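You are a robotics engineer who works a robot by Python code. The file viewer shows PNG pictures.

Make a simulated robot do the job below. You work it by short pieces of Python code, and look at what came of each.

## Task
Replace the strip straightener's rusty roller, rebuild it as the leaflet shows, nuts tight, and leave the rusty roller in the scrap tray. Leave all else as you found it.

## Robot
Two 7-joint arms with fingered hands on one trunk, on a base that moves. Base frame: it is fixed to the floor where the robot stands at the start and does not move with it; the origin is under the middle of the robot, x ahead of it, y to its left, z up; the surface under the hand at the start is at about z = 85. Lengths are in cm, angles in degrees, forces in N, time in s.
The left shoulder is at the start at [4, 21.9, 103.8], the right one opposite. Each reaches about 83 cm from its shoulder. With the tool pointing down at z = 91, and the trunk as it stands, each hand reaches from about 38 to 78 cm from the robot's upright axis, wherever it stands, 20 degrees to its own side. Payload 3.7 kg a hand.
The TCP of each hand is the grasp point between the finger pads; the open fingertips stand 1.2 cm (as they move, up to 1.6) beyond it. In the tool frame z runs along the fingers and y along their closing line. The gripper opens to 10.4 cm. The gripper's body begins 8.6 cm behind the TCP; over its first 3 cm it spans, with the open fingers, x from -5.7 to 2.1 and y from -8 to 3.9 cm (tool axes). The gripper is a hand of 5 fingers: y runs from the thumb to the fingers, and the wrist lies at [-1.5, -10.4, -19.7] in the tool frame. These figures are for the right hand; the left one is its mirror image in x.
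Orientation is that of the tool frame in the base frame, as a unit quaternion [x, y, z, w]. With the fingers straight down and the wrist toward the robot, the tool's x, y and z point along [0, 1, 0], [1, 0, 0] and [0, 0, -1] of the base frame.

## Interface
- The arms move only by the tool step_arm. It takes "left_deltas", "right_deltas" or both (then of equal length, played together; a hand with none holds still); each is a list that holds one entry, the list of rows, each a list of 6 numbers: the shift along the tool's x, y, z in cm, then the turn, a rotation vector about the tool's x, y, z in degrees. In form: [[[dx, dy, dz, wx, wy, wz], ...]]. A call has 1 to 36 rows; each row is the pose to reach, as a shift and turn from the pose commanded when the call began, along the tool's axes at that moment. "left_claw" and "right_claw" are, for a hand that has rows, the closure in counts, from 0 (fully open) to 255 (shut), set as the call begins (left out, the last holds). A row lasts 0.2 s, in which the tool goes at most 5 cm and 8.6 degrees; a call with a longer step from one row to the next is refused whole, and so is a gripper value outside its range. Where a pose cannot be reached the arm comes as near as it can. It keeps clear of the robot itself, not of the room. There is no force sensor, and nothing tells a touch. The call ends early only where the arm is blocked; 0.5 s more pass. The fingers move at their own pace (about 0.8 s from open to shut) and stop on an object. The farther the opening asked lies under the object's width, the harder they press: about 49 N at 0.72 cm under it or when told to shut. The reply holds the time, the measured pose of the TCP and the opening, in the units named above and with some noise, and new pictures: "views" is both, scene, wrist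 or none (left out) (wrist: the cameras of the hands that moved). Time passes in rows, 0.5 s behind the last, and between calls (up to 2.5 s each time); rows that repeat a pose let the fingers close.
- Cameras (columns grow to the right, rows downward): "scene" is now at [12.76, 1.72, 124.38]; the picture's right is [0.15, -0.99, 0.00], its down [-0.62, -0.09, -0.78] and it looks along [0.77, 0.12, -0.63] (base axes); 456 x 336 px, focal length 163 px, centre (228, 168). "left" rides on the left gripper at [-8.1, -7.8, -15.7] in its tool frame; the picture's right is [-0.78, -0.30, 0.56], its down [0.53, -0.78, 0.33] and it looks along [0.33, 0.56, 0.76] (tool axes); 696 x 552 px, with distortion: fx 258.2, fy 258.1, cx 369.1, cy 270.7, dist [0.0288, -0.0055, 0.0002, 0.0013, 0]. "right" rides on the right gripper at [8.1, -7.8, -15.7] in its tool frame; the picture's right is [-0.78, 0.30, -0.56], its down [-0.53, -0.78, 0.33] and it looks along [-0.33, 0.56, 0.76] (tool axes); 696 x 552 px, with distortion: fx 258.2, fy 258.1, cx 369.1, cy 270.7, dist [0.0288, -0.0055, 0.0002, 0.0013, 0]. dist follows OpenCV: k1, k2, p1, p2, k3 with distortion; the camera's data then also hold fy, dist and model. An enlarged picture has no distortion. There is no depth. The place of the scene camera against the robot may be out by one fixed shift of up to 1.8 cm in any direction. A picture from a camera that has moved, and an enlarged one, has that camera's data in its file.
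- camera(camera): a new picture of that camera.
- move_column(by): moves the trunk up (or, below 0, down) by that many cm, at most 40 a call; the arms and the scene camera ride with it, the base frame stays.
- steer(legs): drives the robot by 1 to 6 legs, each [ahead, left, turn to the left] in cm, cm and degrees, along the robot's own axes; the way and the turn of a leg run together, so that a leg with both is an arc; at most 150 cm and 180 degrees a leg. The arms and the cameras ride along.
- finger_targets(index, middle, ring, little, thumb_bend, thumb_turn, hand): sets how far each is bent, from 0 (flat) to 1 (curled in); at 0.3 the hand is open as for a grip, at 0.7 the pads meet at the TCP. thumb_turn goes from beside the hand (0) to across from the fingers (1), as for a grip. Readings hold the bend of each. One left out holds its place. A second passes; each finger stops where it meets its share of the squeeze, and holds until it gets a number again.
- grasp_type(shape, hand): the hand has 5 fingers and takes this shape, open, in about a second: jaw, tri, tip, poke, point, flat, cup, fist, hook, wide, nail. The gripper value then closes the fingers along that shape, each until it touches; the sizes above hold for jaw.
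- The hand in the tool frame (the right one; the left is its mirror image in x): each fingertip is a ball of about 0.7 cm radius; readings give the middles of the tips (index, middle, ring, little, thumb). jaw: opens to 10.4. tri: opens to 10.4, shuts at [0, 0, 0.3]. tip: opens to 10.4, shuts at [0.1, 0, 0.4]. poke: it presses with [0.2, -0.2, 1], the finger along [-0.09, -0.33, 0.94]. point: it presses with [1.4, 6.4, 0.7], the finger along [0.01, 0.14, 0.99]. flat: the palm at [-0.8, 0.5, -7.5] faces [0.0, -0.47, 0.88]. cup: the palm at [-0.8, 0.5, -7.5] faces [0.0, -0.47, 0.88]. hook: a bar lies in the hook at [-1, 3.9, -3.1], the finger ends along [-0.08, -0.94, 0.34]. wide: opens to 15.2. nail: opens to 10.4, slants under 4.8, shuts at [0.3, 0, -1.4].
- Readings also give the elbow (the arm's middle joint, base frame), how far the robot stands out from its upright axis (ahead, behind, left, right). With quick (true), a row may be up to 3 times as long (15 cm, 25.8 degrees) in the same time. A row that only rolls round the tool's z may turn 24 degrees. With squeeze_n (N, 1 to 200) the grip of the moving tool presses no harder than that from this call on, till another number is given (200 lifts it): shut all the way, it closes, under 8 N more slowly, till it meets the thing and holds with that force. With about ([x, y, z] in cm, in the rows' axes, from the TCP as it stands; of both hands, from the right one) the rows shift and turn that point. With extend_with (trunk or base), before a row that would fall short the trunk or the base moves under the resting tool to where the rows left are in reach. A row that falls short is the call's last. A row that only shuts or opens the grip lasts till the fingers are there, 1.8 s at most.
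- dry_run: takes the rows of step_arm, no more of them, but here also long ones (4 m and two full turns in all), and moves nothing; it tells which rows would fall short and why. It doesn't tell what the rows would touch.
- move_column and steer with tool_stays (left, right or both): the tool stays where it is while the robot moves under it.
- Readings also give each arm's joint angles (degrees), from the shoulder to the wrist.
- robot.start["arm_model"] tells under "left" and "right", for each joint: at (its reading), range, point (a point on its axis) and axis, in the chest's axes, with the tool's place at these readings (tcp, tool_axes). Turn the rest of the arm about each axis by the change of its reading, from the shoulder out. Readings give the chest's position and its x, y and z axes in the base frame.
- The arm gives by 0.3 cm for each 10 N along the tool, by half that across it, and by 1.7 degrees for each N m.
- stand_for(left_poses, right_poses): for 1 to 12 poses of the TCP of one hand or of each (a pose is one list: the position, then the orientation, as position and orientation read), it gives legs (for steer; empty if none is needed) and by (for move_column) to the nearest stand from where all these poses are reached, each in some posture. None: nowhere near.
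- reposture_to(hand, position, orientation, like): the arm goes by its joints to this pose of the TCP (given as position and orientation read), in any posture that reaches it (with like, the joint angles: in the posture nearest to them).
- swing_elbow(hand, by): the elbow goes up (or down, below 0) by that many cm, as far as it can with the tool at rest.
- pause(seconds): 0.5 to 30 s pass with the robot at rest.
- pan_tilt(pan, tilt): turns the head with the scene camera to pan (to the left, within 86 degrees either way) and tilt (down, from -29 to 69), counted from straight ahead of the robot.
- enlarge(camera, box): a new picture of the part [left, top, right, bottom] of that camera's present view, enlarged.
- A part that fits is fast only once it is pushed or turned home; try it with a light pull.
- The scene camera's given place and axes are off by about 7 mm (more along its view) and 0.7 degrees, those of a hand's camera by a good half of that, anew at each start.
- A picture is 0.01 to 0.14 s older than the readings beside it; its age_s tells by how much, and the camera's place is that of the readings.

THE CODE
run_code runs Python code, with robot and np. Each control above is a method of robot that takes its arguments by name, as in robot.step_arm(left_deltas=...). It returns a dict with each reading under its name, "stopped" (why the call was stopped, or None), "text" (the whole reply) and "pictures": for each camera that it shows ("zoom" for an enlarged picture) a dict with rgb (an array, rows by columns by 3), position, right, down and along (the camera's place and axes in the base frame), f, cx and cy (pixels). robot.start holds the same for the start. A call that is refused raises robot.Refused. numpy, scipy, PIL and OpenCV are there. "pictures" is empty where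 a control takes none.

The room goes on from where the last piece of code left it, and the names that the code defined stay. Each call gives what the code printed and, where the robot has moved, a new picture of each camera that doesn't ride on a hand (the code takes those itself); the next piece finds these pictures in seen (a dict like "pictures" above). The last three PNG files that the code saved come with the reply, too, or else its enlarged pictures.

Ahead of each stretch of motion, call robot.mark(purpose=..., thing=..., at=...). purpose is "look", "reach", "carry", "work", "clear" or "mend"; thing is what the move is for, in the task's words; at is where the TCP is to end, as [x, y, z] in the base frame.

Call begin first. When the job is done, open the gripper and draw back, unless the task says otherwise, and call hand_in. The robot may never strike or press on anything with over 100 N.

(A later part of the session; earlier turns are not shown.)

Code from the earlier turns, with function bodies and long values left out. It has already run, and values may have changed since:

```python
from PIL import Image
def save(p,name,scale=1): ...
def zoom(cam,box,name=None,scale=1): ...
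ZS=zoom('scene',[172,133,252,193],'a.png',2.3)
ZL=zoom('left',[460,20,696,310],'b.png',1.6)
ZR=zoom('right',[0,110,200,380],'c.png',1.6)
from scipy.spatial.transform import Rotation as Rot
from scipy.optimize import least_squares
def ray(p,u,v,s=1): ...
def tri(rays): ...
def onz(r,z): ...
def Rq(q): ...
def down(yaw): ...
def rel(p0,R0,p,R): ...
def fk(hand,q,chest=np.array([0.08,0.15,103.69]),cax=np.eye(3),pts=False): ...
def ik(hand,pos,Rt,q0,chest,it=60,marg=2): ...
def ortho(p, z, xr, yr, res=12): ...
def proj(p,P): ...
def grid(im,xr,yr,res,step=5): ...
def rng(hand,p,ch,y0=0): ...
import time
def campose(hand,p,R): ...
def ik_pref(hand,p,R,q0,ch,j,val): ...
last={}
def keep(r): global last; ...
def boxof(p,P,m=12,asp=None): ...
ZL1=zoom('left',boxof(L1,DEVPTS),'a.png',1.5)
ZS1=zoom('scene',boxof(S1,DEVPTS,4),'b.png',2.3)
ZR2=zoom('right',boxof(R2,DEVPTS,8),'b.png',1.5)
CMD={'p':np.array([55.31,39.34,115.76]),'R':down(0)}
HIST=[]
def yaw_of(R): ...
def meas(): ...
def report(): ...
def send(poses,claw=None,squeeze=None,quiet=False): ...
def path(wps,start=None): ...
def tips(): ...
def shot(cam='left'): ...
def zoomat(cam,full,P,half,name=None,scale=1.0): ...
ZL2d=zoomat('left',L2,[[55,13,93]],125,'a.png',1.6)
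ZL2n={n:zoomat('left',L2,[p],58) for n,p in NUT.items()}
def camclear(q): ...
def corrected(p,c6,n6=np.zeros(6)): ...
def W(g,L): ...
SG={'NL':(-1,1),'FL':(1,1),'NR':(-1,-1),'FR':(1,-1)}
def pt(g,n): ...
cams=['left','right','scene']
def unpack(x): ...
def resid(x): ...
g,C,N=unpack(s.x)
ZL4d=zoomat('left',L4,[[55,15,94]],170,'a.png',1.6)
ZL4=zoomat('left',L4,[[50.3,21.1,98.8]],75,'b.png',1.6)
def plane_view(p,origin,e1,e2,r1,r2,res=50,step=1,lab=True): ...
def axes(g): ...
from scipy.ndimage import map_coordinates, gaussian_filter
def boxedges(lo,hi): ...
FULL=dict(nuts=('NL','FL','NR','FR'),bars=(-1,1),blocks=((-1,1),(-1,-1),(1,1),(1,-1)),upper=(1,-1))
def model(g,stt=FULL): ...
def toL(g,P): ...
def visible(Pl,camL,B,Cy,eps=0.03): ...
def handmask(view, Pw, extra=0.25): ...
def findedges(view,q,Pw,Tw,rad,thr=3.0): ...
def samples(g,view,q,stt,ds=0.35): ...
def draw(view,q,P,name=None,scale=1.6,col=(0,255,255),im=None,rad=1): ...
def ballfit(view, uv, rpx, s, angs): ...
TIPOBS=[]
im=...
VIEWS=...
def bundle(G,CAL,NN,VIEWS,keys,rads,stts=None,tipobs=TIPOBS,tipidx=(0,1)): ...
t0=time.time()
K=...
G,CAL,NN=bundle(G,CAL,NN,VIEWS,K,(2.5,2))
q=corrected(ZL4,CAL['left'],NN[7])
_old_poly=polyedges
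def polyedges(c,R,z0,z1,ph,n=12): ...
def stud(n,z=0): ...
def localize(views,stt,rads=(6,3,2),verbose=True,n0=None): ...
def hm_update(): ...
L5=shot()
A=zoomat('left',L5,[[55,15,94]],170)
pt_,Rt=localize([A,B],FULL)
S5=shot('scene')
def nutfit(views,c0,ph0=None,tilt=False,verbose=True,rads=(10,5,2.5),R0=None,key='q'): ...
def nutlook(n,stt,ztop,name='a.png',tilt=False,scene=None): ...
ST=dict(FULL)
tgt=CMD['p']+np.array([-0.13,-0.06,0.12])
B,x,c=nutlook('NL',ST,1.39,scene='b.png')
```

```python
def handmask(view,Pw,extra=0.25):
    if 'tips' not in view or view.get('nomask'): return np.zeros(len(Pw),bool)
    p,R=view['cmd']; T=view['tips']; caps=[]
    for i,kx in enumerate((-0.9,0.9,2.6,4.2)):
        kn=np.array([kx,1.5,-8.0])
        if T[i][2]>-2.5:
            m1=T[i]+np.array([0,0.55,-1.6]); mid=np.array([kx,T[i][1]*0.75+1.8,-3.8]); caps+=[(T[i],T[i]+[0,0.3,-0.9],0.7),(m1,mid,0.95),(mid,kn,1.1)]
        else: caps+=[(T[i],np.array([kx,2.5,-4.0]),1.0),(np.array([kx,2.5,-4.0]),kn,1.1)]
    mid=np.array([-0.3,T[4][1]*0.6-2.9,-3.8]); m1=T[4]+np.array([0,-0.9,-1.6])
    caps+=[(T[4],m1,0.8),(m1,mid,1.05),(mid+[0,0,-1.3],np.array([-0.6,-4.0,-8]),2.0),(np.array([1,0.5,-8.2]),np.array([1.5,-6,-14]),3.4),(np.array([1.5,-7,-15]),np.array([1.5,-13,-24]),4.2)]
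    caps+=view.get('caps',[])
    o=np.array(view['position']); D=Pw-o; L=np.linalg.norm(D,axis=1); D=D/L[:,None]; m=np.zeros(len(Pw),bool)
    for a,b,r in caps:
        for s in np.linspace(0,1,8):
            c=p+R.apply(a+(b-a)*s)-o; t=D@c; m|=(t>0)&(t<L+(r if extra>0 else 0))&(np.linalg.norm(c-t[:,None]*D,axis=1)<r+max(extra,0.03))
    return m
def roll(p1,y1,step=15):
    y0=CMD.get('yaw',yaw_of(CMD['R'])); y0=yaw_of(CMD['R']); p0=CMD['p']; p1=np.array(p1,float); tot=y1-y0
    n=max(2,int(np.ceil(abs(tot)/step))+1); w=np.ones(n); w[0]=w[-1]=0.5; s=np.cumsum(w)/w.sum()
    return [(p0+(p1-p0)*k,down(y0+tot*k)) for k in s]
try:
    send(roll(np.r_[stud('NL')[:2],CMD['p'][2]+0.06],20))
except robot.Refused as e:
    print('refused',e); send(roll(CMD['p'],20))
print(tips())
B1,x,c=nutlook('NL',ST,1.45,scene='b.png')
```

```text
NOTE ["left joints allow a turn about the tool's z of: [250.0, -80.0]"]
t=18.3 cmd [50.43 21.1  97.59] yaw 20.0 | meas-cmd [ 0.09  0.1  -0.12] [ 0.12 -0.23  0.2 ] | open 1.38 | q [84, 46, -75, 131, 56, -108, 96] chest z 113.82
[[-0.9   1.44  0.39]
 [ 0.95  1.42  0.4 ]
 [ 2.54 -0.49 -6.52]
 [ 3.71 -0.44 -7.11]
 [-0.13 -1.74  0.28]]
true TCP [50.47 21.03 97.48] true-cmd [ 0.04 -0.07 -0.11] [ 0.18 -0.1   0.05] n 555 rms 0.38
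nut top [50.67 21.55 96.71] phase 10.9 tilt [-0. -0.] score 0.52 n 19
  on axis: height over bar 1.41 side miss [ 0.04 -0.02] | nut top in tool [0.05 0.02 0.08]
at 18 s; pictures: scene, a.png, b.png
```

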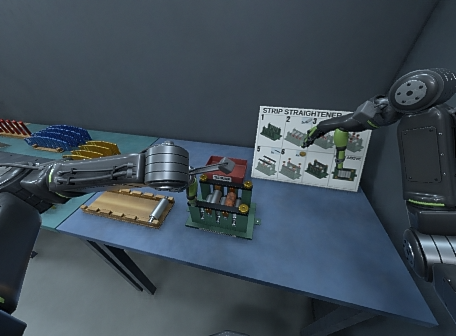

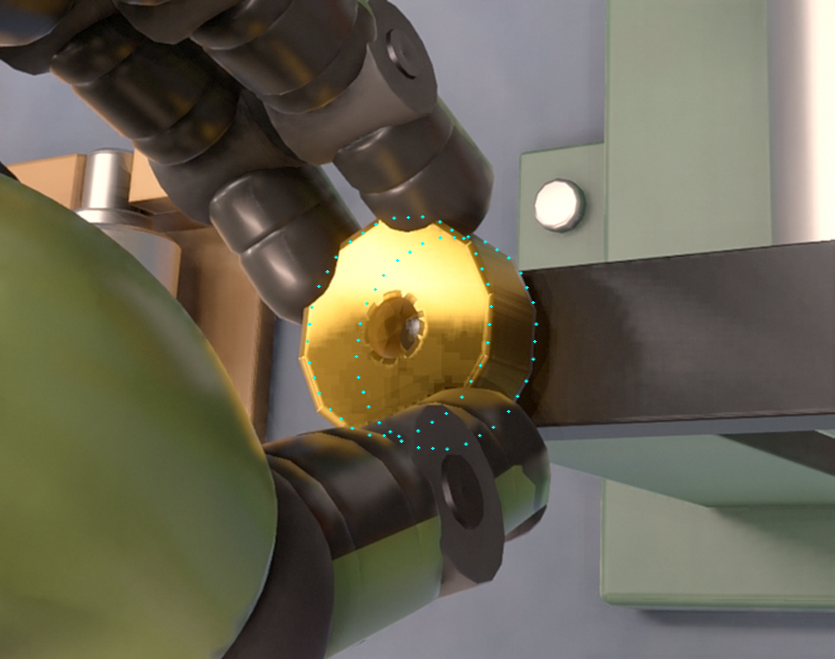

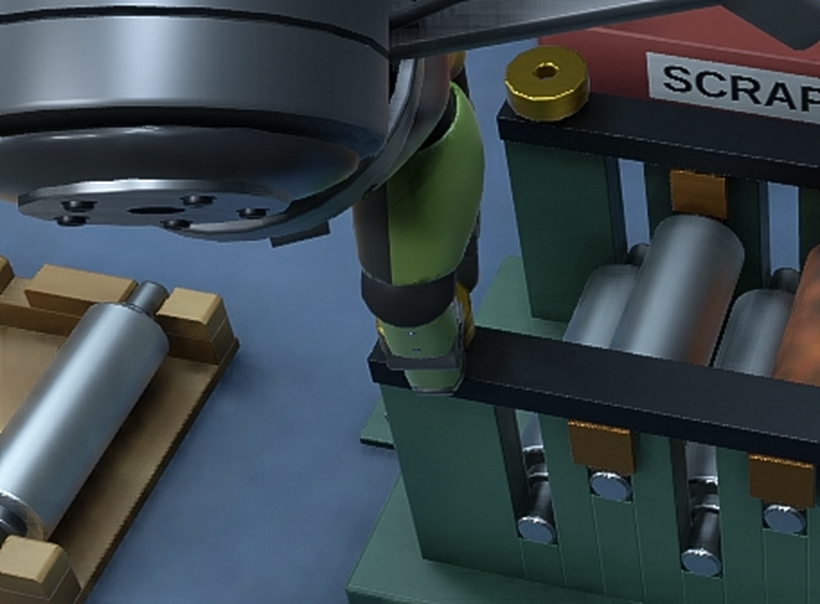

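```python
def nutfit(views,c0,ph0=None,tilt=False,verbose=True,rads=(10,5,2.5),R0=None,key='q',axis=False,th=1.05):
    Rd=Rot.from_euler('z',G['psi'],degrees=True) if R0 is None else R0
    def geo(x):
        E=np.array(_old_poly([0,0],G['R']-0.005,-th,0,x[3])); ts=np.array([.14,.32,.5,.68,.86])
        Pl=(E[:,0,None]+(E[:,1]-E[:,0])[:,None]*ts[None,:,None]).reshape(-1,3); T=np.repeat(E[:,1]-E[:,0],5,0); T/=np.linalg.norm(T,axis=1,keepdims=True)
        Rr=Rot.from_rotvec([x[4],x[5],0],degrees=True)*Rd
        return Pl,x[:3]+Rr.apply(Pl),Rr.apply(T),Rr
    best=None
    for ph in ([ph0] if ph0 is not None else (0,7.5,15,22.5)):
        x=np.r_[c0,ph,0,0]
        for rad in rads:
            data=[]
            for v in views:
                q=v[key]; Pl,Pw,Tw,Rr=geo(x); cl=Rr.inv().apply(q['position']-x[:3]); rn=Pl[:,:2]/np.linalg.norm(Pl[:,:2],axis=1,keepdims=True)
                face=((cl[:2]-Pl[:,:2])*rn).sum(1)/np.linalg.norm(cl)
                top=Pl[:,2]>-0.5; m=(top&((face<0.0)|(face>0.25)))|(~top&(face>0.08))
                if 'tips' in v and not v.get('nomask'):
                    p,R=v.get('true',v['cmd']); o=q['position']; D=Pw-o; L=np.linalg.norm(D,axis=1); D=D/L[:,None]
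                    for i,r_,ex in ((0,.72,[0,.3,-.9]),(1,.72,[0,.3,-.9]),(4,.85,[0,-.9,-1.6])):
                        for s_ in (0,.5,1):
                            c=p+R.apply(v['tips'][i]+s_*np.array(ex))-o; t=D@c; dd=np.linalg.norm(c-t[:,None]*D,axis=1); m&=~((dd<r_)&(t-np.sqrt(np.maximum(r_**2-dd**2,0))<L+0.03))
                tg,nn,ok=findedges(v,q,Pw,Tw,rad*v['f']/1300 if rad>3 else rad,2.0); m&=ok; data.append((q,m,tg,nn))
            def f(x):
                Pw=geo(x)[1]; r=[]
                for q,m,tg,nn in data:
                    e=((proj(q,Pw)-tg)*nn).sum(1)[m]/(0.7 if rad<3 else 2); r.append(np.sign(e)*np.sqrt(np.log1p(e*e)))
                return np.concatenate(r+[x[4:]/(5 if tilt else 0.01),(x[:3]-c0)/np.array([.01,.01,.6] if axis else [.3,.3,.3])])
            s=least_squares(f,x); x=s.x
        sc=(s.fun**2).mean()-0.003*len(s.fun)
        if best is None or sc<best[0]: best=(sc,x,len(s.fun),s,data[0][1])
    x=best[1]
    if verbose: print('nut top',x[:3].round(2),'phase',round(x[3]%30,1),'tilt',x[4:].round(1),'score',round(best[0],2),'n',best[2])
    return x,geo(x)[1][best[4]]
def nutlook(n,stt,ztop,name='a.png',tilt=False,scene=None):
    Lf=shot(); A=zoomat('left',Lf,[W(G,[0,0,-2])[0]*0.6+0.4*stud(n)],170); B=zoomat('left',Lf,[CMD['p']],60)
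    pt_,Rt=localize([A,B],stt); x,Pw=nutfit([B],stud(n,ztop),tilt=tilt)
    o=B['q']['position']; d=x[:3]-o; s0=stud(n); k=(s0[:2]-o[:2])@d[:2]/(d[:2]@d[:2]); c=o+k*d
    print('  on axis: height over bar',round(c[2]-G['zb'],2),'side miss',(c[:2]-s0[:2]).round(2),'| nut top in tool',Rt.inv().apply(c-pt_).round(2))
    if name: draw(B,B['q'],Pw,name,1.2)
    if scene: zoomat('scene',shot('scene'),[CMD['p']],38,scene,1.8)
    return B,x,c
for b in (B,B1): nutfit([b],stud('NL',1.42)); nutfit([b],stud('NL',1.42),axis=True)
send(roll(CMD['p']+[0,0,0.02],90)); print(tips())
B2,x,c=nutlook('NL',ST,1.5,scene='b.png')
```

```text
nut top [50.65 20.94 97.09] phase 29.9 tilt [0. 0.] score 0.43 n 61
nut top [50.43 21.08 97.5 ] phase 29.6 tilt [-0.  0.] score 0.93 n 64
nut top [50.55 21.36 97.1 ] phase 12.4 tilt [-0. -0.] score 0.59 n 50
nut top [50.41 21.11 97.43] phase 18.1 tilt [0. 0.] score 1.04 n 44
NOTE ["left joints allow a turn about the tool's z of: [320.0, -10.0]"]
t=19.9 cmd [50.43 21.1  97.61] yaw 90.0 | meas-cmd [ 0.09  0.13 -0.12] [ 0.23 -0.23  0.23] | open 1.37 | q [111, 25, -108, 106, 97, -112, 166] chest z 113.85
[[-0.84  1.35  0.37]
 [ 0.74  1.51  0.38]
 [ 2.54 -0.49 -6.52]
 [ 3.71 -0.44 -7.11]
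 [ 0.11 -1.66  0.18]]
true TCP [50.54 21.07 97.53] true-cmd [ 0.11 -0.03 -0.08] [ 0.22 -0.25  0.04] n 356 rms 0.39
nut top [50.23 21.28 97.1 ] phase 13.2 tilt [-0. -0.] score 0.39 n 49
  on axis: height over bar 1.48 side miss [-0.01 -0.01] | nut top in tool [0.12 0.02 0.06]
at 20 s; pictures: scene, a.png, b.png
```

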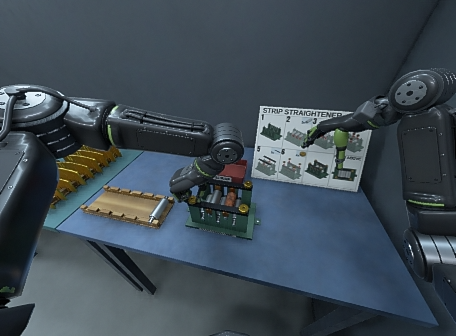

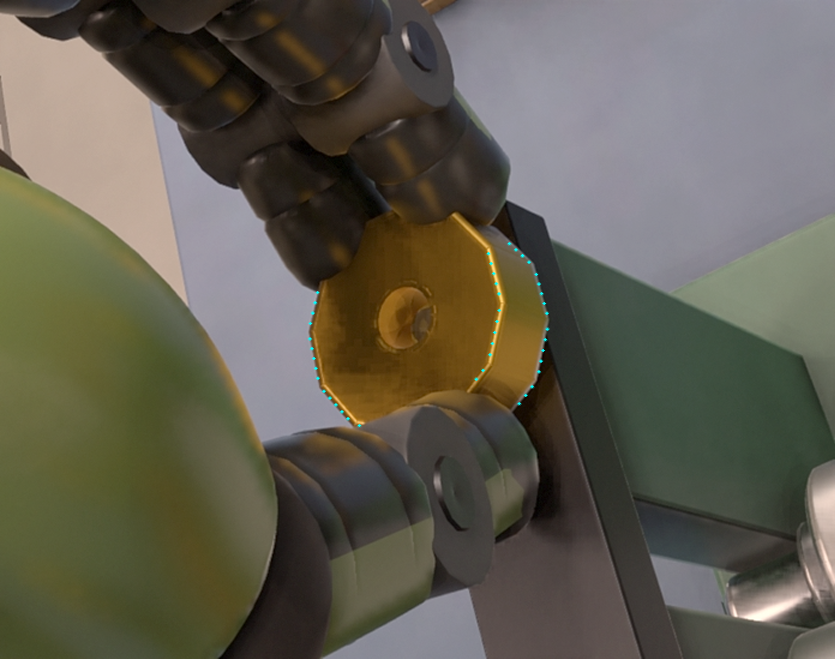

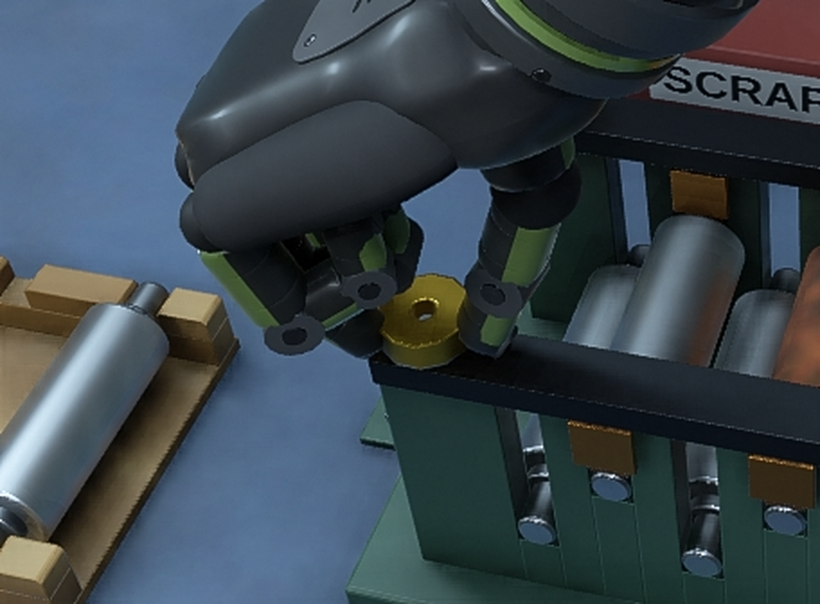

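```python
RN=1.268
src_note=None
_G_R=G['R']
def nutfit2(*a,**k):
    G['R']=RN+0.005
    try: return _nutfit(*a,**k)
    finally: G['R']=_G_R
_nutfit=nutfit; nutfit=nutfit2
send([(CMD['p']+[0,0,0.22],CMD['R'])]); print(tips())
B3,x,c=nutlook('NL',ST,1.55,scene='b.png')
```

```text
NOTE ["left joints allow a turn about the tool's z of: [320.0, -10.0]"]
t=20.6 cmd [50.43 21.1  97.83] yaw 90.0 | meas-cmd [ 0.05  0.05 -0.25] [ 0.11 -0.11  0.34] | open 1.39 | q [113, 25, -110, 106, 98, -111, 165] chest z 113.74
[[-0.98  1.37  0.38]
 [ 0.78  1.33  0.37]
 [ 2.54 -0.49 -6.52]
 [ 3.71 -0.44 -7.11]
 [ 0.03 -1.72  0.29]]
true TCP [50.5  21.01 97.62] true-cmd [ 0.07 -0.09 -0.21] [ 0.16 -0.24  0.4 ] n 339 rms 0.39
nut top [50.37 21.15 97.38] phase 16.9 tilt [ 0. -0.] score 0.33 n 50
  on axis: height over bar 1.49 side miss [-0. -0.] | nut top in tool [0.08 0.09 0.15]
at 21 s; pictures: scene, a.png, b.png
```

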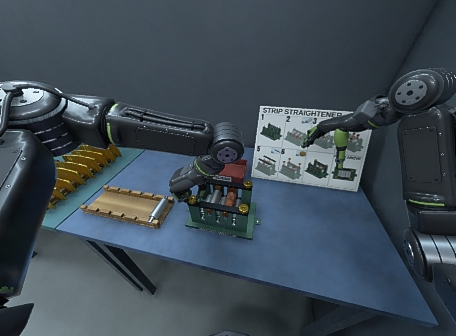

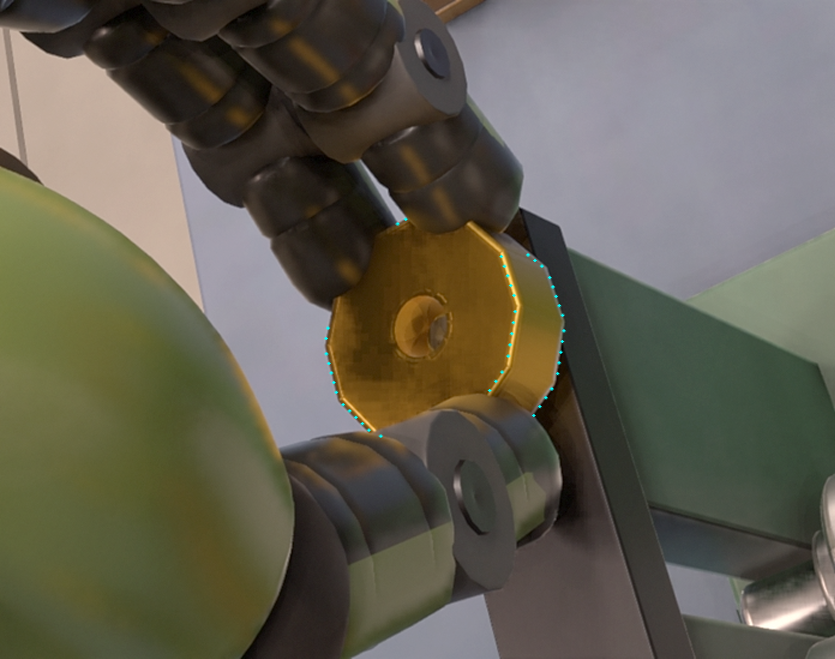

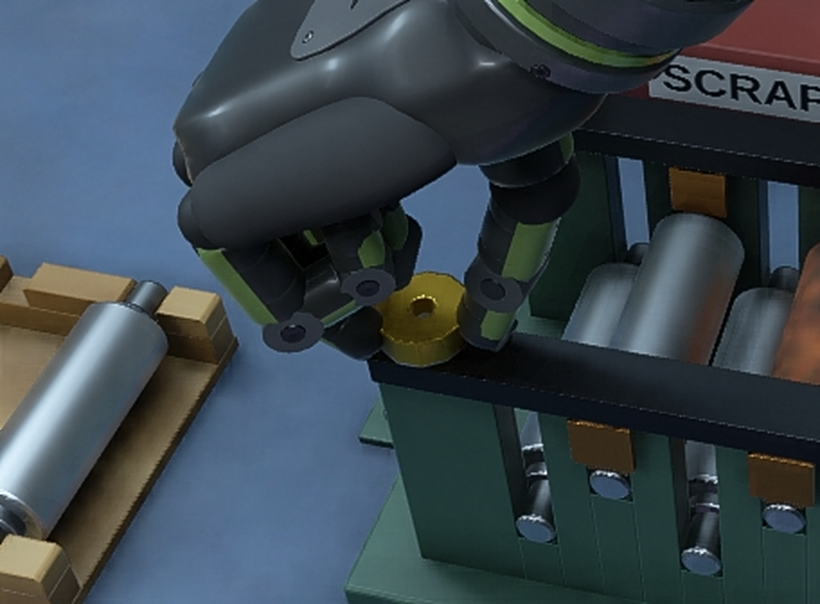

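```python
_send=send
def send(poses,claw=None,squeeze=None,quiet=False):
    r=None
    for i in range(0,len(poses),36):
        ch_=poses[i:i+36]
        rows=[[float(x) for x in rel(CMD['p'],CMD['R'],p,R)] for p,R in ch_]
        kw=dict(left_deltas=[rows])
        if claw is not None and i==0: kw['left_claw']=int(claw)
        if squeeze is not None and i==0: kw['squeeze_n']=squeeze
        r=keep(robot.step_arm(**kw))
        if r.get('stopped'):
            print(r['text']); CMD['p'],CMD['R']=meas(); raise RuntimeError('stopped: '+str(r['stopped']))
        CMD['p'],CMD['R']=np.array(ch_[-1][0],float),ch_[-1][1]
        HIST.append((CMD['p'].copy(),CMD['R'],*meas(),last))
        extra=[l for l in r['text'].split('\n') if ('short' in l or 'blocked' in l)]
        if extra: print('NOTE',extra)
        if np.linalg.norm(meas()[0]-CMD['p'])>1.0 or (meas()[1]*CMD['R'].inv()).magnitude()>np.radians(4):
            print(r['text']); raise RuntimeError('far from the commanded pose')
    if not quiet: report()
    return r
def hold(n=1): return [(CMD['p'].copy(),CMD['R'])]*n
def rollfrom(p0,y0,p1,y1,step):
    p0=np.array(p0,float);p1=np.array(p1,float); tot=y1-y0
    n=max(2,int(np.ceil(abs(tot)/step))+1); w=np.ones(n); w[0]=w[-1]=0.5; s=np.cumsum(w)/w.sum()
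    return [(p0+(p1-p0)*k,down(y0+tot*k)) for k in s]
pN=np.r_[stud('NL')[:2],97.53]
send(hold(1)+roll(pN,-80,20),claw=150); print(tips()[[0,1,4]].tolist())
B4,x,c=nutlook('NL',ST,1.5,name='c.png')
send(hold(1),claw=255,squeeze=18); print(tips()[[0,1,4]].tolist())
send(roll(pN+[0,0,0.15],90)); print(tips()[[0,1,4]].tolist())
B5,x,c=nutlook('NL',ST,1.55,scene='b.png')
```

```text
t=24.1 cmd [50.43 21.1  97.53] yaw -80.0 | meas-cmd [-0.07  0.05 -0.1 ] [-0.35  0.08 -0.02] | open 4.34 | q [107, 60, -104, 110, 120, -56, -38] chest z 113.53
[[-0.87, 2.82, 0.42], [0.79, 2.83, 0.34], [0.03, -2.84, 0.33]]
true TCP [50.44 21.35 97.44] true-cmd [ 0.02  0.25 -0.09] [-0.4   0.03  0.32] n 500 rms 0.36
nut top [50.51 21.03 97.37] phase 16.6 tilt [0. 0.] score 0.46 n 81
  on axis: height over bar 1.53 side miss [-0. -0.] | nut top in tool [-0.06  0.25 -0.08]
t=25.6 cmd [50.43 21.1  97.53] yaw -80.0 | meas-cmd [-0.07  0.   -0.14] [-0.25  0.21  0.1 ] | open 2.02 | q [107, 60, -104, 110, 120, -56, -38] chest z 113.53
[[-0.91, 1.36, 0.42], [0.81, 1.68, 0.45], [-0.04, -1.9, 0.31]]
t=28.8 cmd [50.43 21.1  97.68] yaw 90.0 | meas-cmd [ 0.23 -0.08 -0.02] [ 0.23 -0.11  0.11] | open 1.68 | q [122, 21, -121, 106, 104, -102, 163] chest z 113.44
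[[-0.98, 1.42, 0.38], [0.81, 1.68, 0.45], [-0.08, -1.62, 0.33]]
true TCP [50.63 20.86 97.67] true-cmd [ 0.2  -0.24 -0.01] [ 0.27 -0.19  0.05] n 332 rms 0.39
nut top [50.38 21.17 97.42] phase 4.8 tilt [ 0. -0.] score 0.28 n 50
  on axis: height over bar 1.54 side miss [0.01 0.01] | nut top in tool [0.19 0.25 0.14]
at 29 s; pictures: scene, c.png, a.png, b.png
```

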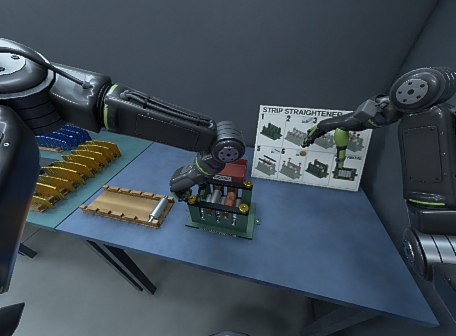

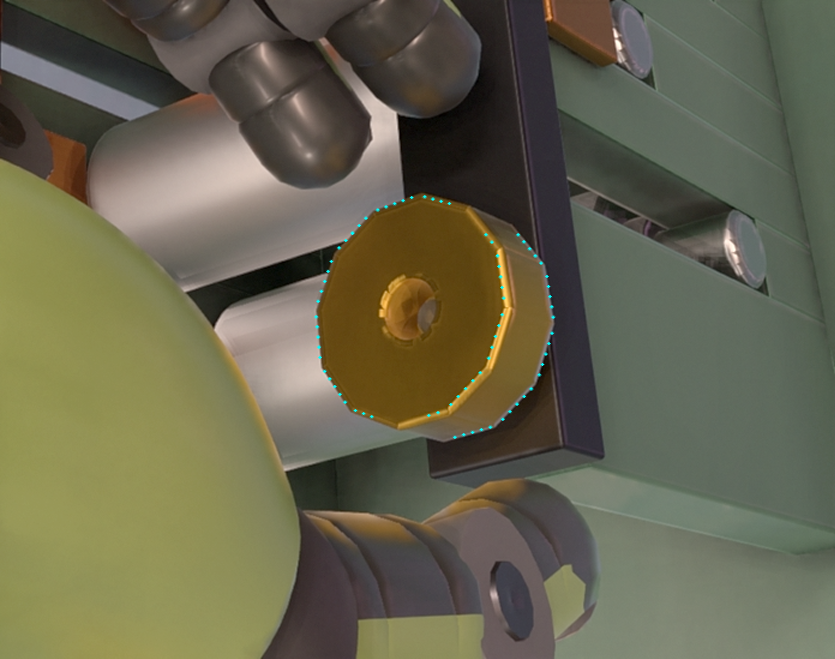

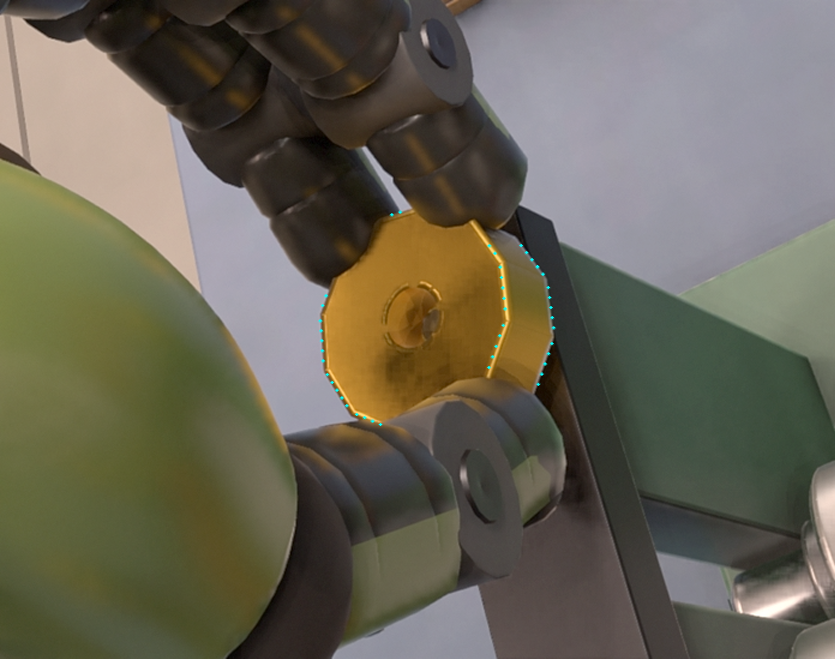

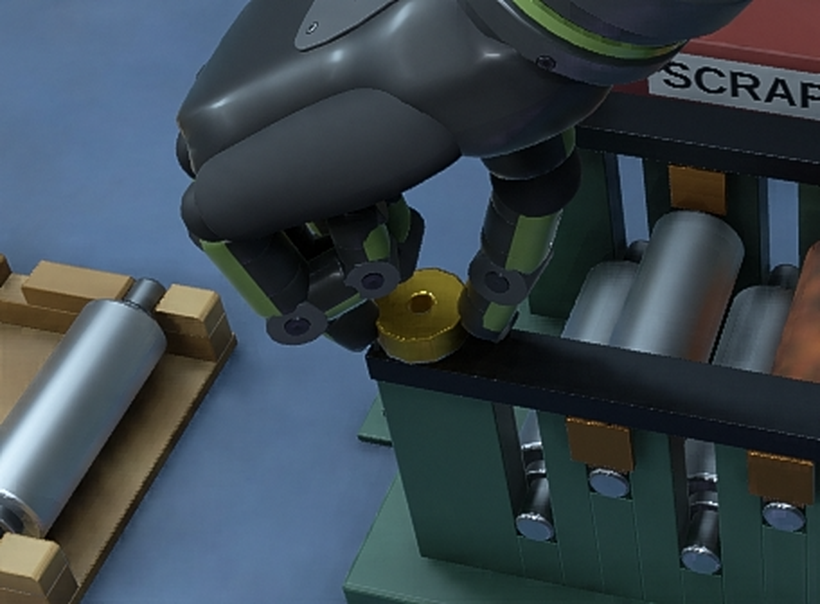

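```python
send([(CMD['p']+[0,0,0.22],CMD['R'])]); print(tips()[[0,1,4]].tolist())
B6,x,c=nutlook('NL',ST,1.65,scene='b.png'); print(last['left_elbow'])
z=zoom('right',[200,190,300,270],'c.png',1.2)
```

```text
t=29.1 cmd [50.43 21.1  97.9 ] yaw 90.0 | meas-cmd [ 0.12 -0.07 -0.13] [ 0.23 -0.    0.11] | open 1.67 | q [122, 21, -121, 106, 104, -102, 163] chest z 113.44
[[-0.98, 1.42, 0.38], [0.81, 1.68, 0.45], [-0.08, -1.62, 0.33]]
true TCP [50.52 20.87 97.75] true-cmd [ 0.1  -0.23 -0.15] [ 0.2  -0.1   0.08] n 334 rms 0.38
nut top [50.38 21.17 97.42] phase 4.7 tilt [ 0. -0.] score 0.31 n 49
  on axis: height over bar 1.54 side miss [0.01 0.01] | nut top in tool [0.09 0.24 0.22]
[38.45, 35.81, 128.69]
at 29 s; pictures: scene, a.png, b.png, c.png
```

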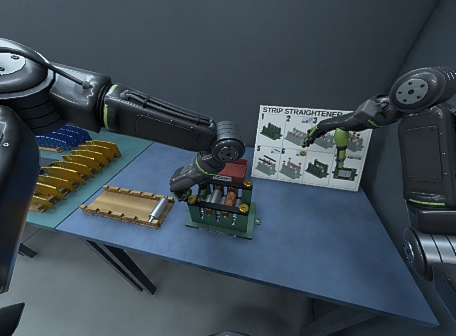

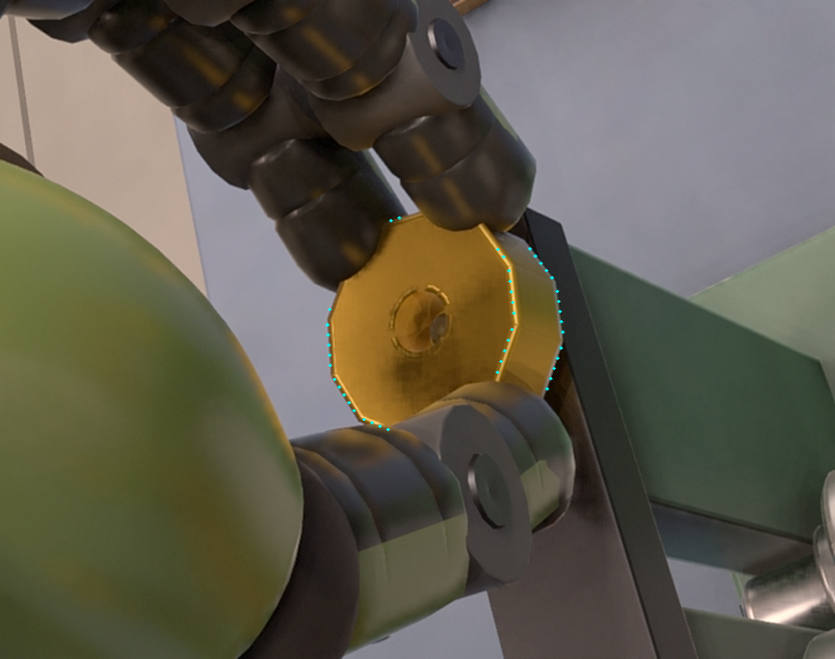

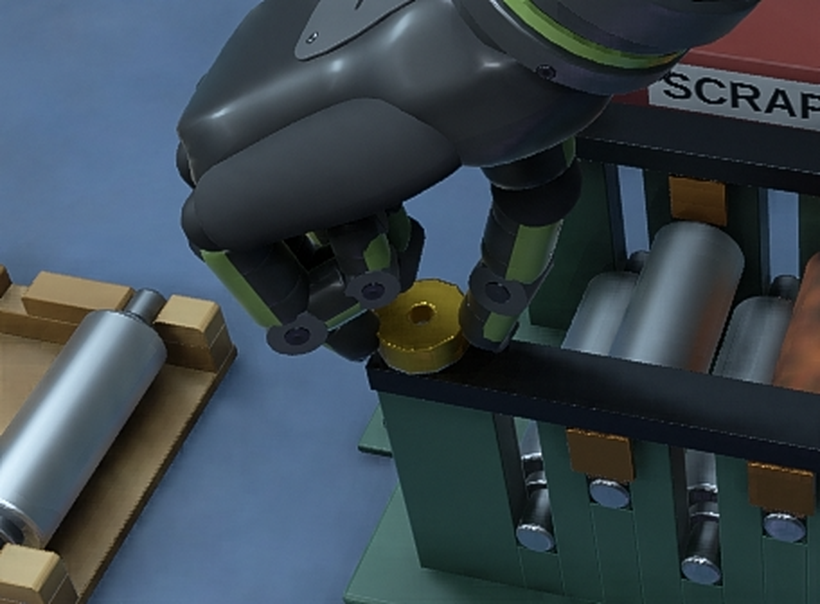

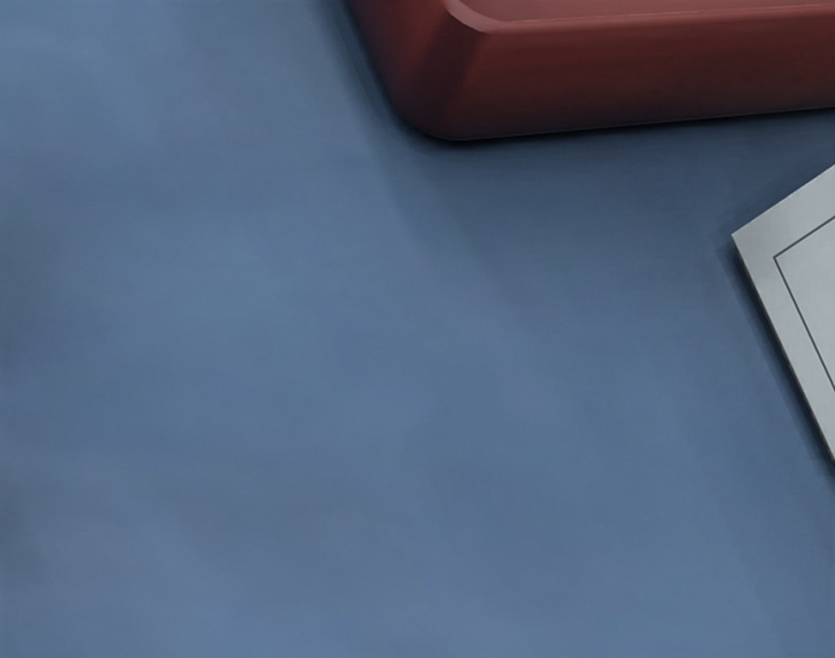

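```python
def unscrew_stroke(n,z,y0=-80,y1=90,lift=0.3,sq=18,back=True,off=(0,0)):
    pN=np.r_[stud(n)[:2]+off,z]
    if back: send(hold(1)+roll(pN,y0,20),claw=150,quiet=True)
    send(hold(1),claw=255,squeeze=sq,quiet=True)
    rows=roll(pN+[0,0,0.06],y1); k=len(rows)
    rows=[(p+np.array([0,0,lift*max(0,(i-(k-5))/4)]),R) for i,(p,R) in enumerate(rows)]
    send(rows); print(tips()[[0,1,4]].tolist())
unscrew_stroke('NL',97.55)
B7,x,c=nutlook('NL',ST,1.65,scene=None)
```

```text
t=37.5 cmd [50.43 21.1  97.91] yaw 90.0 | meas-cmd [ 0.04 -0.05 -0.22] [0.23 0.23 0.34] | open 1.59 | q [121, 21, -121, 106, 104, -102, 163] chest z 113.62
[[-1.01, 1.57, 0.44], [1.01, 1.49, 0.3], [-0.03, -1.52, 0.33]]
true TCP [50.44 21.04 97.67] true-cmd [ 0.02 -0.06 -0.24] [0.26 0.09 0.33] n 223 rms 0.4
nut top [50.38 21.45 97.44] phase 19.3 tilt [0. 0.] score 0.62 n 47
  on axis: height over bar 1.83 side miss [0.15 0.16] | nut top in tool [-0.14  0.22 -0.15]
at 37 s; pictures: scene, a.png
```

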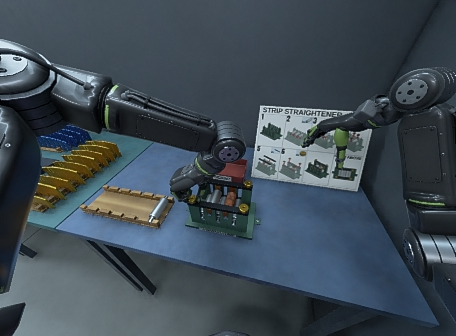

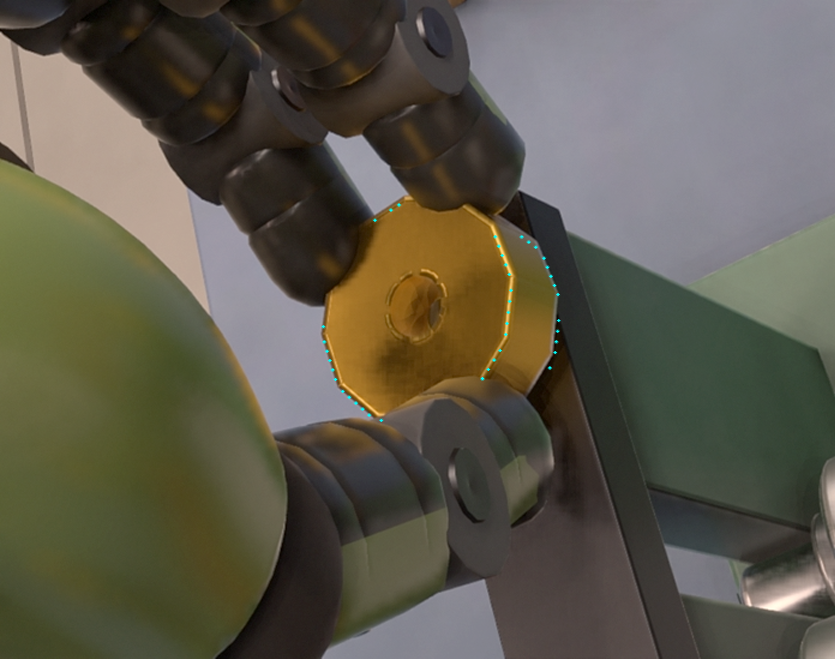

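```python
x,Pw=nutfit([B7],stud('NL',1.75),tilt=True); pt_,Rt=B7['true']; print('in tool',Rt.inv().apply(x[:3]-pt_))
robot.mark(purpose='carry',thing='near left nut',at=[66,31,86.6])
send(path([(CMD['p']+[0,0,0.9],CMD['R'],0.45),(CMD['p']+[0,0,2.2],CMD['R'],0.7)])); print(tips()[[0,1,4]].tolist())
Lf=shot(); A=zoomat('left',Lf,[stud('NL')*0.4+0.6*W(G,[0,0,-2])[0]],170); B8=zoomat('left',Lf,[CMD['p']-[0,0,1.5]],70)
pt_,Rt=localize([A,B8],ST); x,Pw=nutfit([B8],pt_+Rt.apply([-0.05,0.2,0]),tilt=True); print('in tool',Rt.inv().apply(x[:3]-pt_)); draw(B8,B8['q'],Pw,'a.png',1.5)
ZS8=zoomat('scene',shot('scene'),[CMD['p']-[0,0,2]],38,'b.png',2.0);
```

```text
nut top [50.41 21.43 97.52] phase 20.5 tilt [ 2.3 -0.7] score 0.45 n 51
in tool [0.033 0.394 0.149]
t=39.5 cmd [ 50.43  21.1  100.11] yaw 90.0 | meas-cmd [-0.22 -0.1  -0.04] [-0.11  0.    0.  ] | open 0.0 | q [127, 20, -123, 106, 108, -101, 160] chest z 113.7
[[-0.88, 0.46, 0.31], [1.15, 0.05, 0.21], [-0.06, -0.04, 0.14]]
true TCP [ 50.28  20.84 100.04] true-cmd [-0.15 -0.26 -0.07] [-0.1  -0.08  0.03] n 436 rms 0.41
nut top [50.38 21.17 99.93] phase 15.5 tilt [3.6 0.4] score 0.67 n 28
in tool [-0.1    0.33   0.113]
at 40 s; pictures: scene, a.png, b.png
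```

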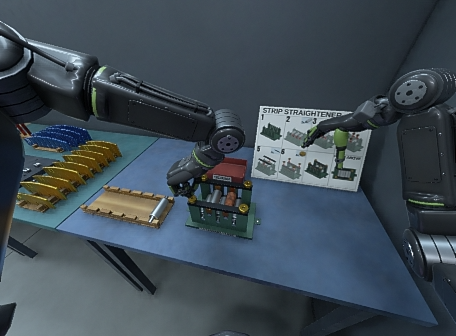

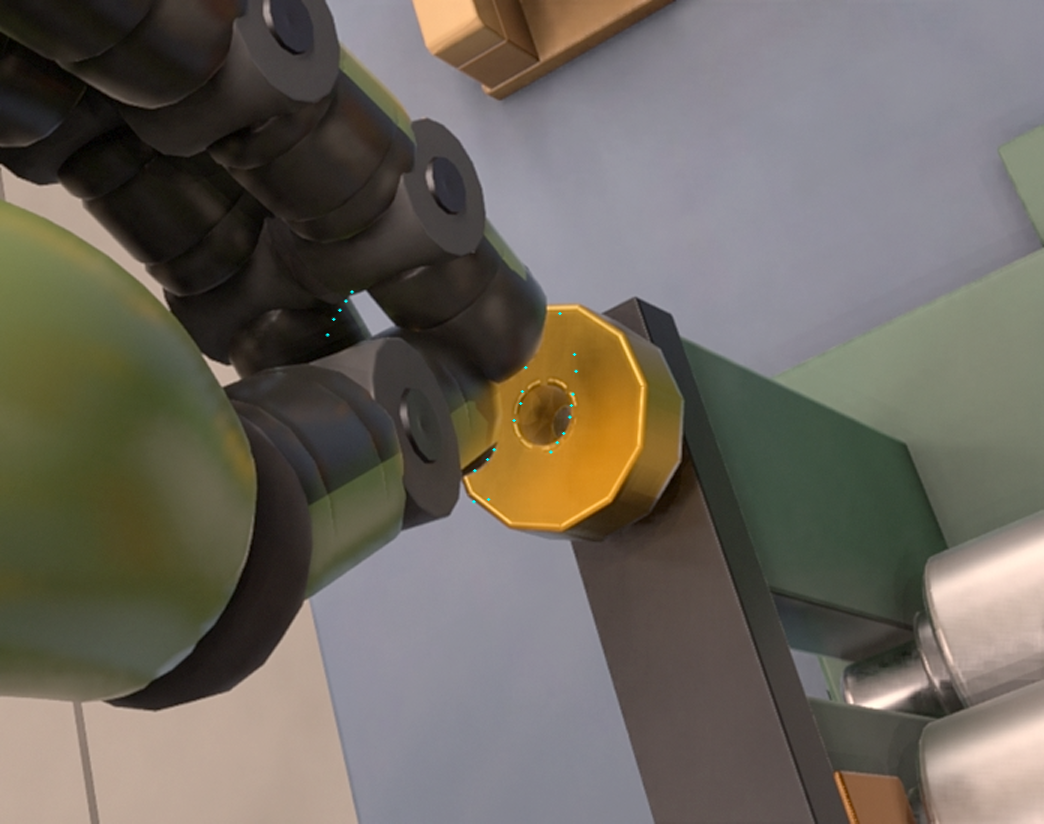

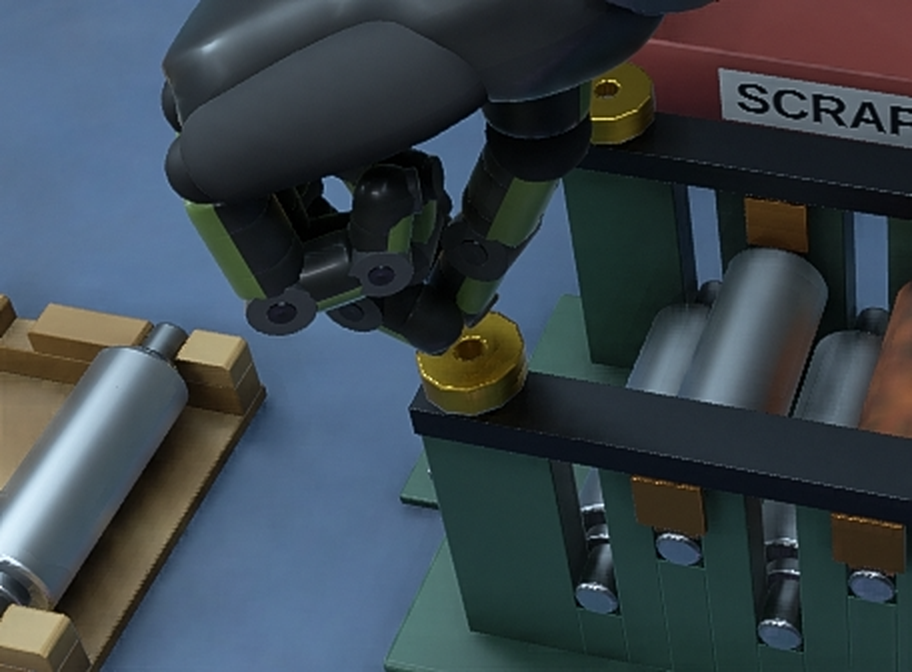

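```python
x,Pw=nutfit([B8],stud('NL',1.6),tilt=True); print(x[:3]-stud('NL')); draw(B8,B8['q'],Pw,'a.png',1.5)
x,Pw=nutfit([B7],stud('NL',1.6),tilt=True); print(x[:3]-stud('NL'))
draw(B7,B7['q'],samples(G,B7,B7['q'],ST)[2],'b.png',1.5);
```

```text
nut top [50.38 21.14 97.42] phase 19.7 tilt [3.7 0.1] score 0.27 n 55
[-0.051  0.04   1.425]
nut top [50.56 21.11 97.8 ] phase 22.8 tilt [-4.5 -2.9] score 0.81 n 42
[0.135 0.01  1.811]
at 40 s; pictures: a.png, b.png
```

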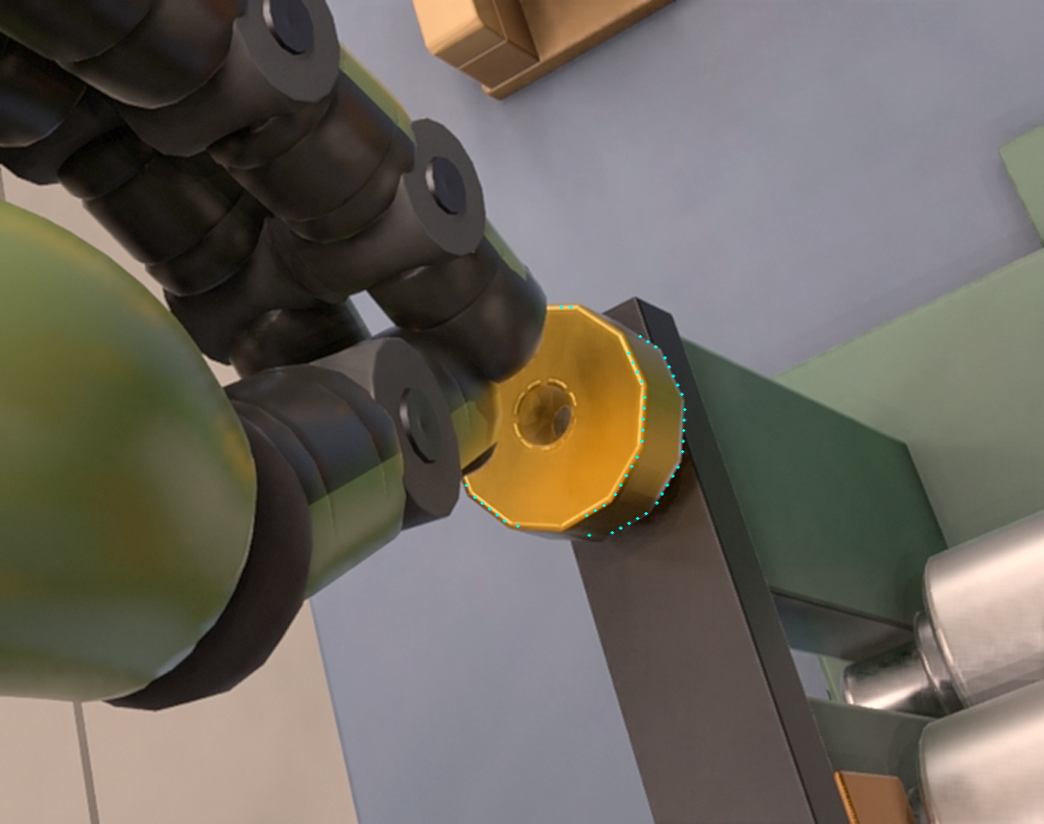

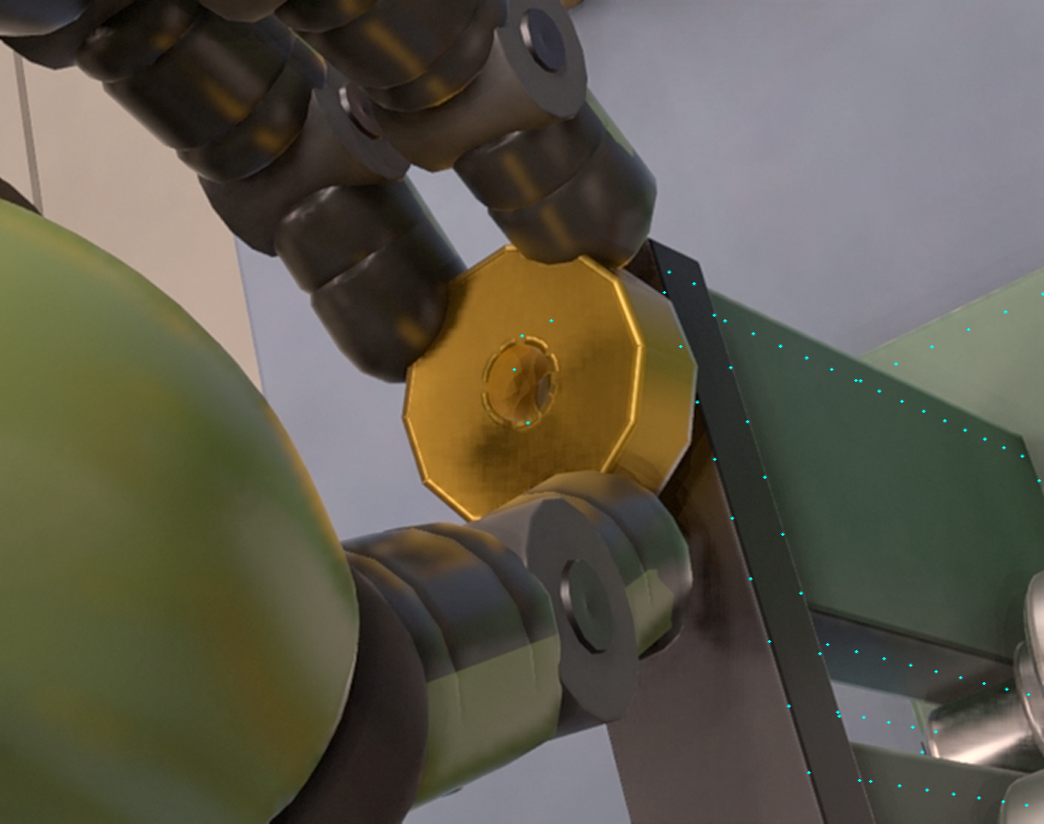

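```python
def gradimg(view,sig):
    k='_gr%g'%sig
    if k not in view:
        im=np.sqrt(np.asarray(view['rgb']).astype(np.float32)+4)*16; im=gaussian_filter(im,(sig,sig,0)); view[k]=(np.gradient(im,axis=1),np.gradient(im,axis=0))
    return view[k]
def edgescore(view,q,Pw,Tw,sig):
    gx,gy=gradimg(view,sig); uv=proj(q,Pw); tt=proj(q,Pw+0.02*Tw)-uv; tt/=np.linalg.norm(tt,axis=1,keepdims=True)+1e-12
    H,Wd=gx.shape[:2]; ins=(uv[:,0]>2)&(uv[:,0]<Wd-3)&(uv[:,1]>2)&(uv[:,1]<H-3); u=np.clip(uv[:,0].round().astype(int),0,Wd-1); v=np.clip(uv[:,1].round().astype(int),0,H-1)
    gn=np.linalg.norm(-tt[:,1,None]*gx[v,u]+tt[:,0,None]*gy[v,u],axis=1); gt=np.linalg.norm(tt[:,0,None]*gx[v,u]+tt[:,1,None]*gy[v,u],axis=1)
    return (np.tanh(np.maximum(gn-1.5*gt,0)*sig/8)*ins).sum()
def localize(views,stt,verbose=True,cam='left'):
    v=views[0]; q0=corrected(v,CAL[cam]); ids,ts,Pw,Tw=samples(G,v,q0,stt)
    d=Pw.mean(0)-q0['position']; d/=np.linalg.norm(d); e1=np.cross(d,[0,0,1]); e1/=np.linalg.norm(e1); e2=np.cross(d,e1); cand=[]
    for a in np.arange(-0.48,0.49,0.06):
        for b in np.arange(-0.48,0.49,0.06):
            for c in (-0.2,0,0.2):
                q=dict(q0); s=a*e1+b*e2+c*d; q['position']=q0['position']+s; cand.append((edgescore(v,q,Pw,Tw,1.5),s))
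    cand.sort(key=lambda t:-t[0]); n6=np.r_[cand[0][1],0,0,0]
    for it,rad in enumerate((3.5,3,2.5,2)):
        data=[]
        for v in (views if it>0 else views[:1]):
            q=corrected(v,CAL[cam],n6); ids,ts,Pw,Tw=samples(G,v,q,stt); tg,nn,ok=findedges(v,q,Pw,Tw,rad*(1.6 if (it==1 and v['f']>1000) else 1)); data.append((v,Pw[ok],tg[ok],nn[ok]))
        def err(x): return np.concatenate([((proj(corrected(v,CAL[cam],x),Pw)-tg)*nn).sum(1) for v,Pw,tg,nn in data])
        def f(x):
            e=err(x)/0.7; return np.concatenate([0.5*np.sign(e)*np.sqrt(np.log1p(e*e)),x/np.array([.15]*3+[.15]*3)])
        n6=least_squares(f,n6).x
    e=err(n6); v=views[0]; p,R=v['meas']; c=corrected(v,CAL[cam])['position']; Rn=Rot.from_rotvec(n6[3:],degrees=True)
    pt_,Rt=c+n6[:3]+Rn.apply(p-c),Rn*R
    for v in views: v['n6']=n6; v['true']=(pt_,Rt); v['q']=corrected(v,CAL[cam],n6)
    if verbose: print('true TCP',pt_.round(2),'true-cmd',(pt_-v['cmd'][0]).round(2),(Rt*v['cmd'][1].inv()).as_rotvec(degrees=True).round(2),'inliers',int((np.abs(e)<0.8).sum()),'of',len(e))
    return pt_,Rt
def onaxis(B,x,n):
    o=B['q']['position']; d=x[:3]-o; s0=stud(n); k=(s0[:2]-o[:2])@d[:2]/(d[:2]@d[:2]); c=o+k*d; pt_,Rt=B['true']
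    print('  on axis: height over bar',round(c[2]-G['zb'],3),'side miss',(c[:2]-s0[:2]).round(2),'| nut top in tool',Rt.inv().apply(c-pt_).round(2)); return c
localize([A,B8],ST); x,Pw=nutfit([B8],stud('NL',1.55)); onaxis(B8,x,'NL')
im=draw(B8,B8['q'],samples(G,B8,B8['q'],ST)[2],None,1.3); draw(B8,B8['q'],Pw,'a.png',1.3,im=im,col=(255,0,0))
localize([B7],ST); x,Pw=nutfit([B7],stud('NL',1.55)); onaxis(B7,x,'NL')
im=draw(B7,B7['q'],samples(G,B7,B7['q'],ST)[2],None,1.3); draw(B7,B7['q'],Pw,'b.png',1.3,im=im,col=(255,0,0));
```

```text
true TCP [ 50.28  20.84 100.05] true-cmd [-0.15 -0.26 -0.06] [-0.1  -0.07  0.03] inliers 281 of 431
nut top [50.35 21.14 97.34] phase 23.3 tilt [0. 0.] score 0.79 n 59
  on axis: height over bar 1.481 side miss [-0.01 -0.01] | nut top in tool [-0.13  0.25  2.58]
true TCP [50.43 20.74 97.69] true-cmd [ 0.   -0.36 -0.22] [0.16 0.12 0.4 ] inliers 46 of 66
nut top [50.37 21.19 97.49] phase 20.2 tilt [ 0. -0.] score 0.27 n 53
  on axis: height over bar 1.634 side miss [0.02 0.02] | nut top in tool [-0.02  0.38  0.06]
at 40 s; pictures: a.png, b.png
```

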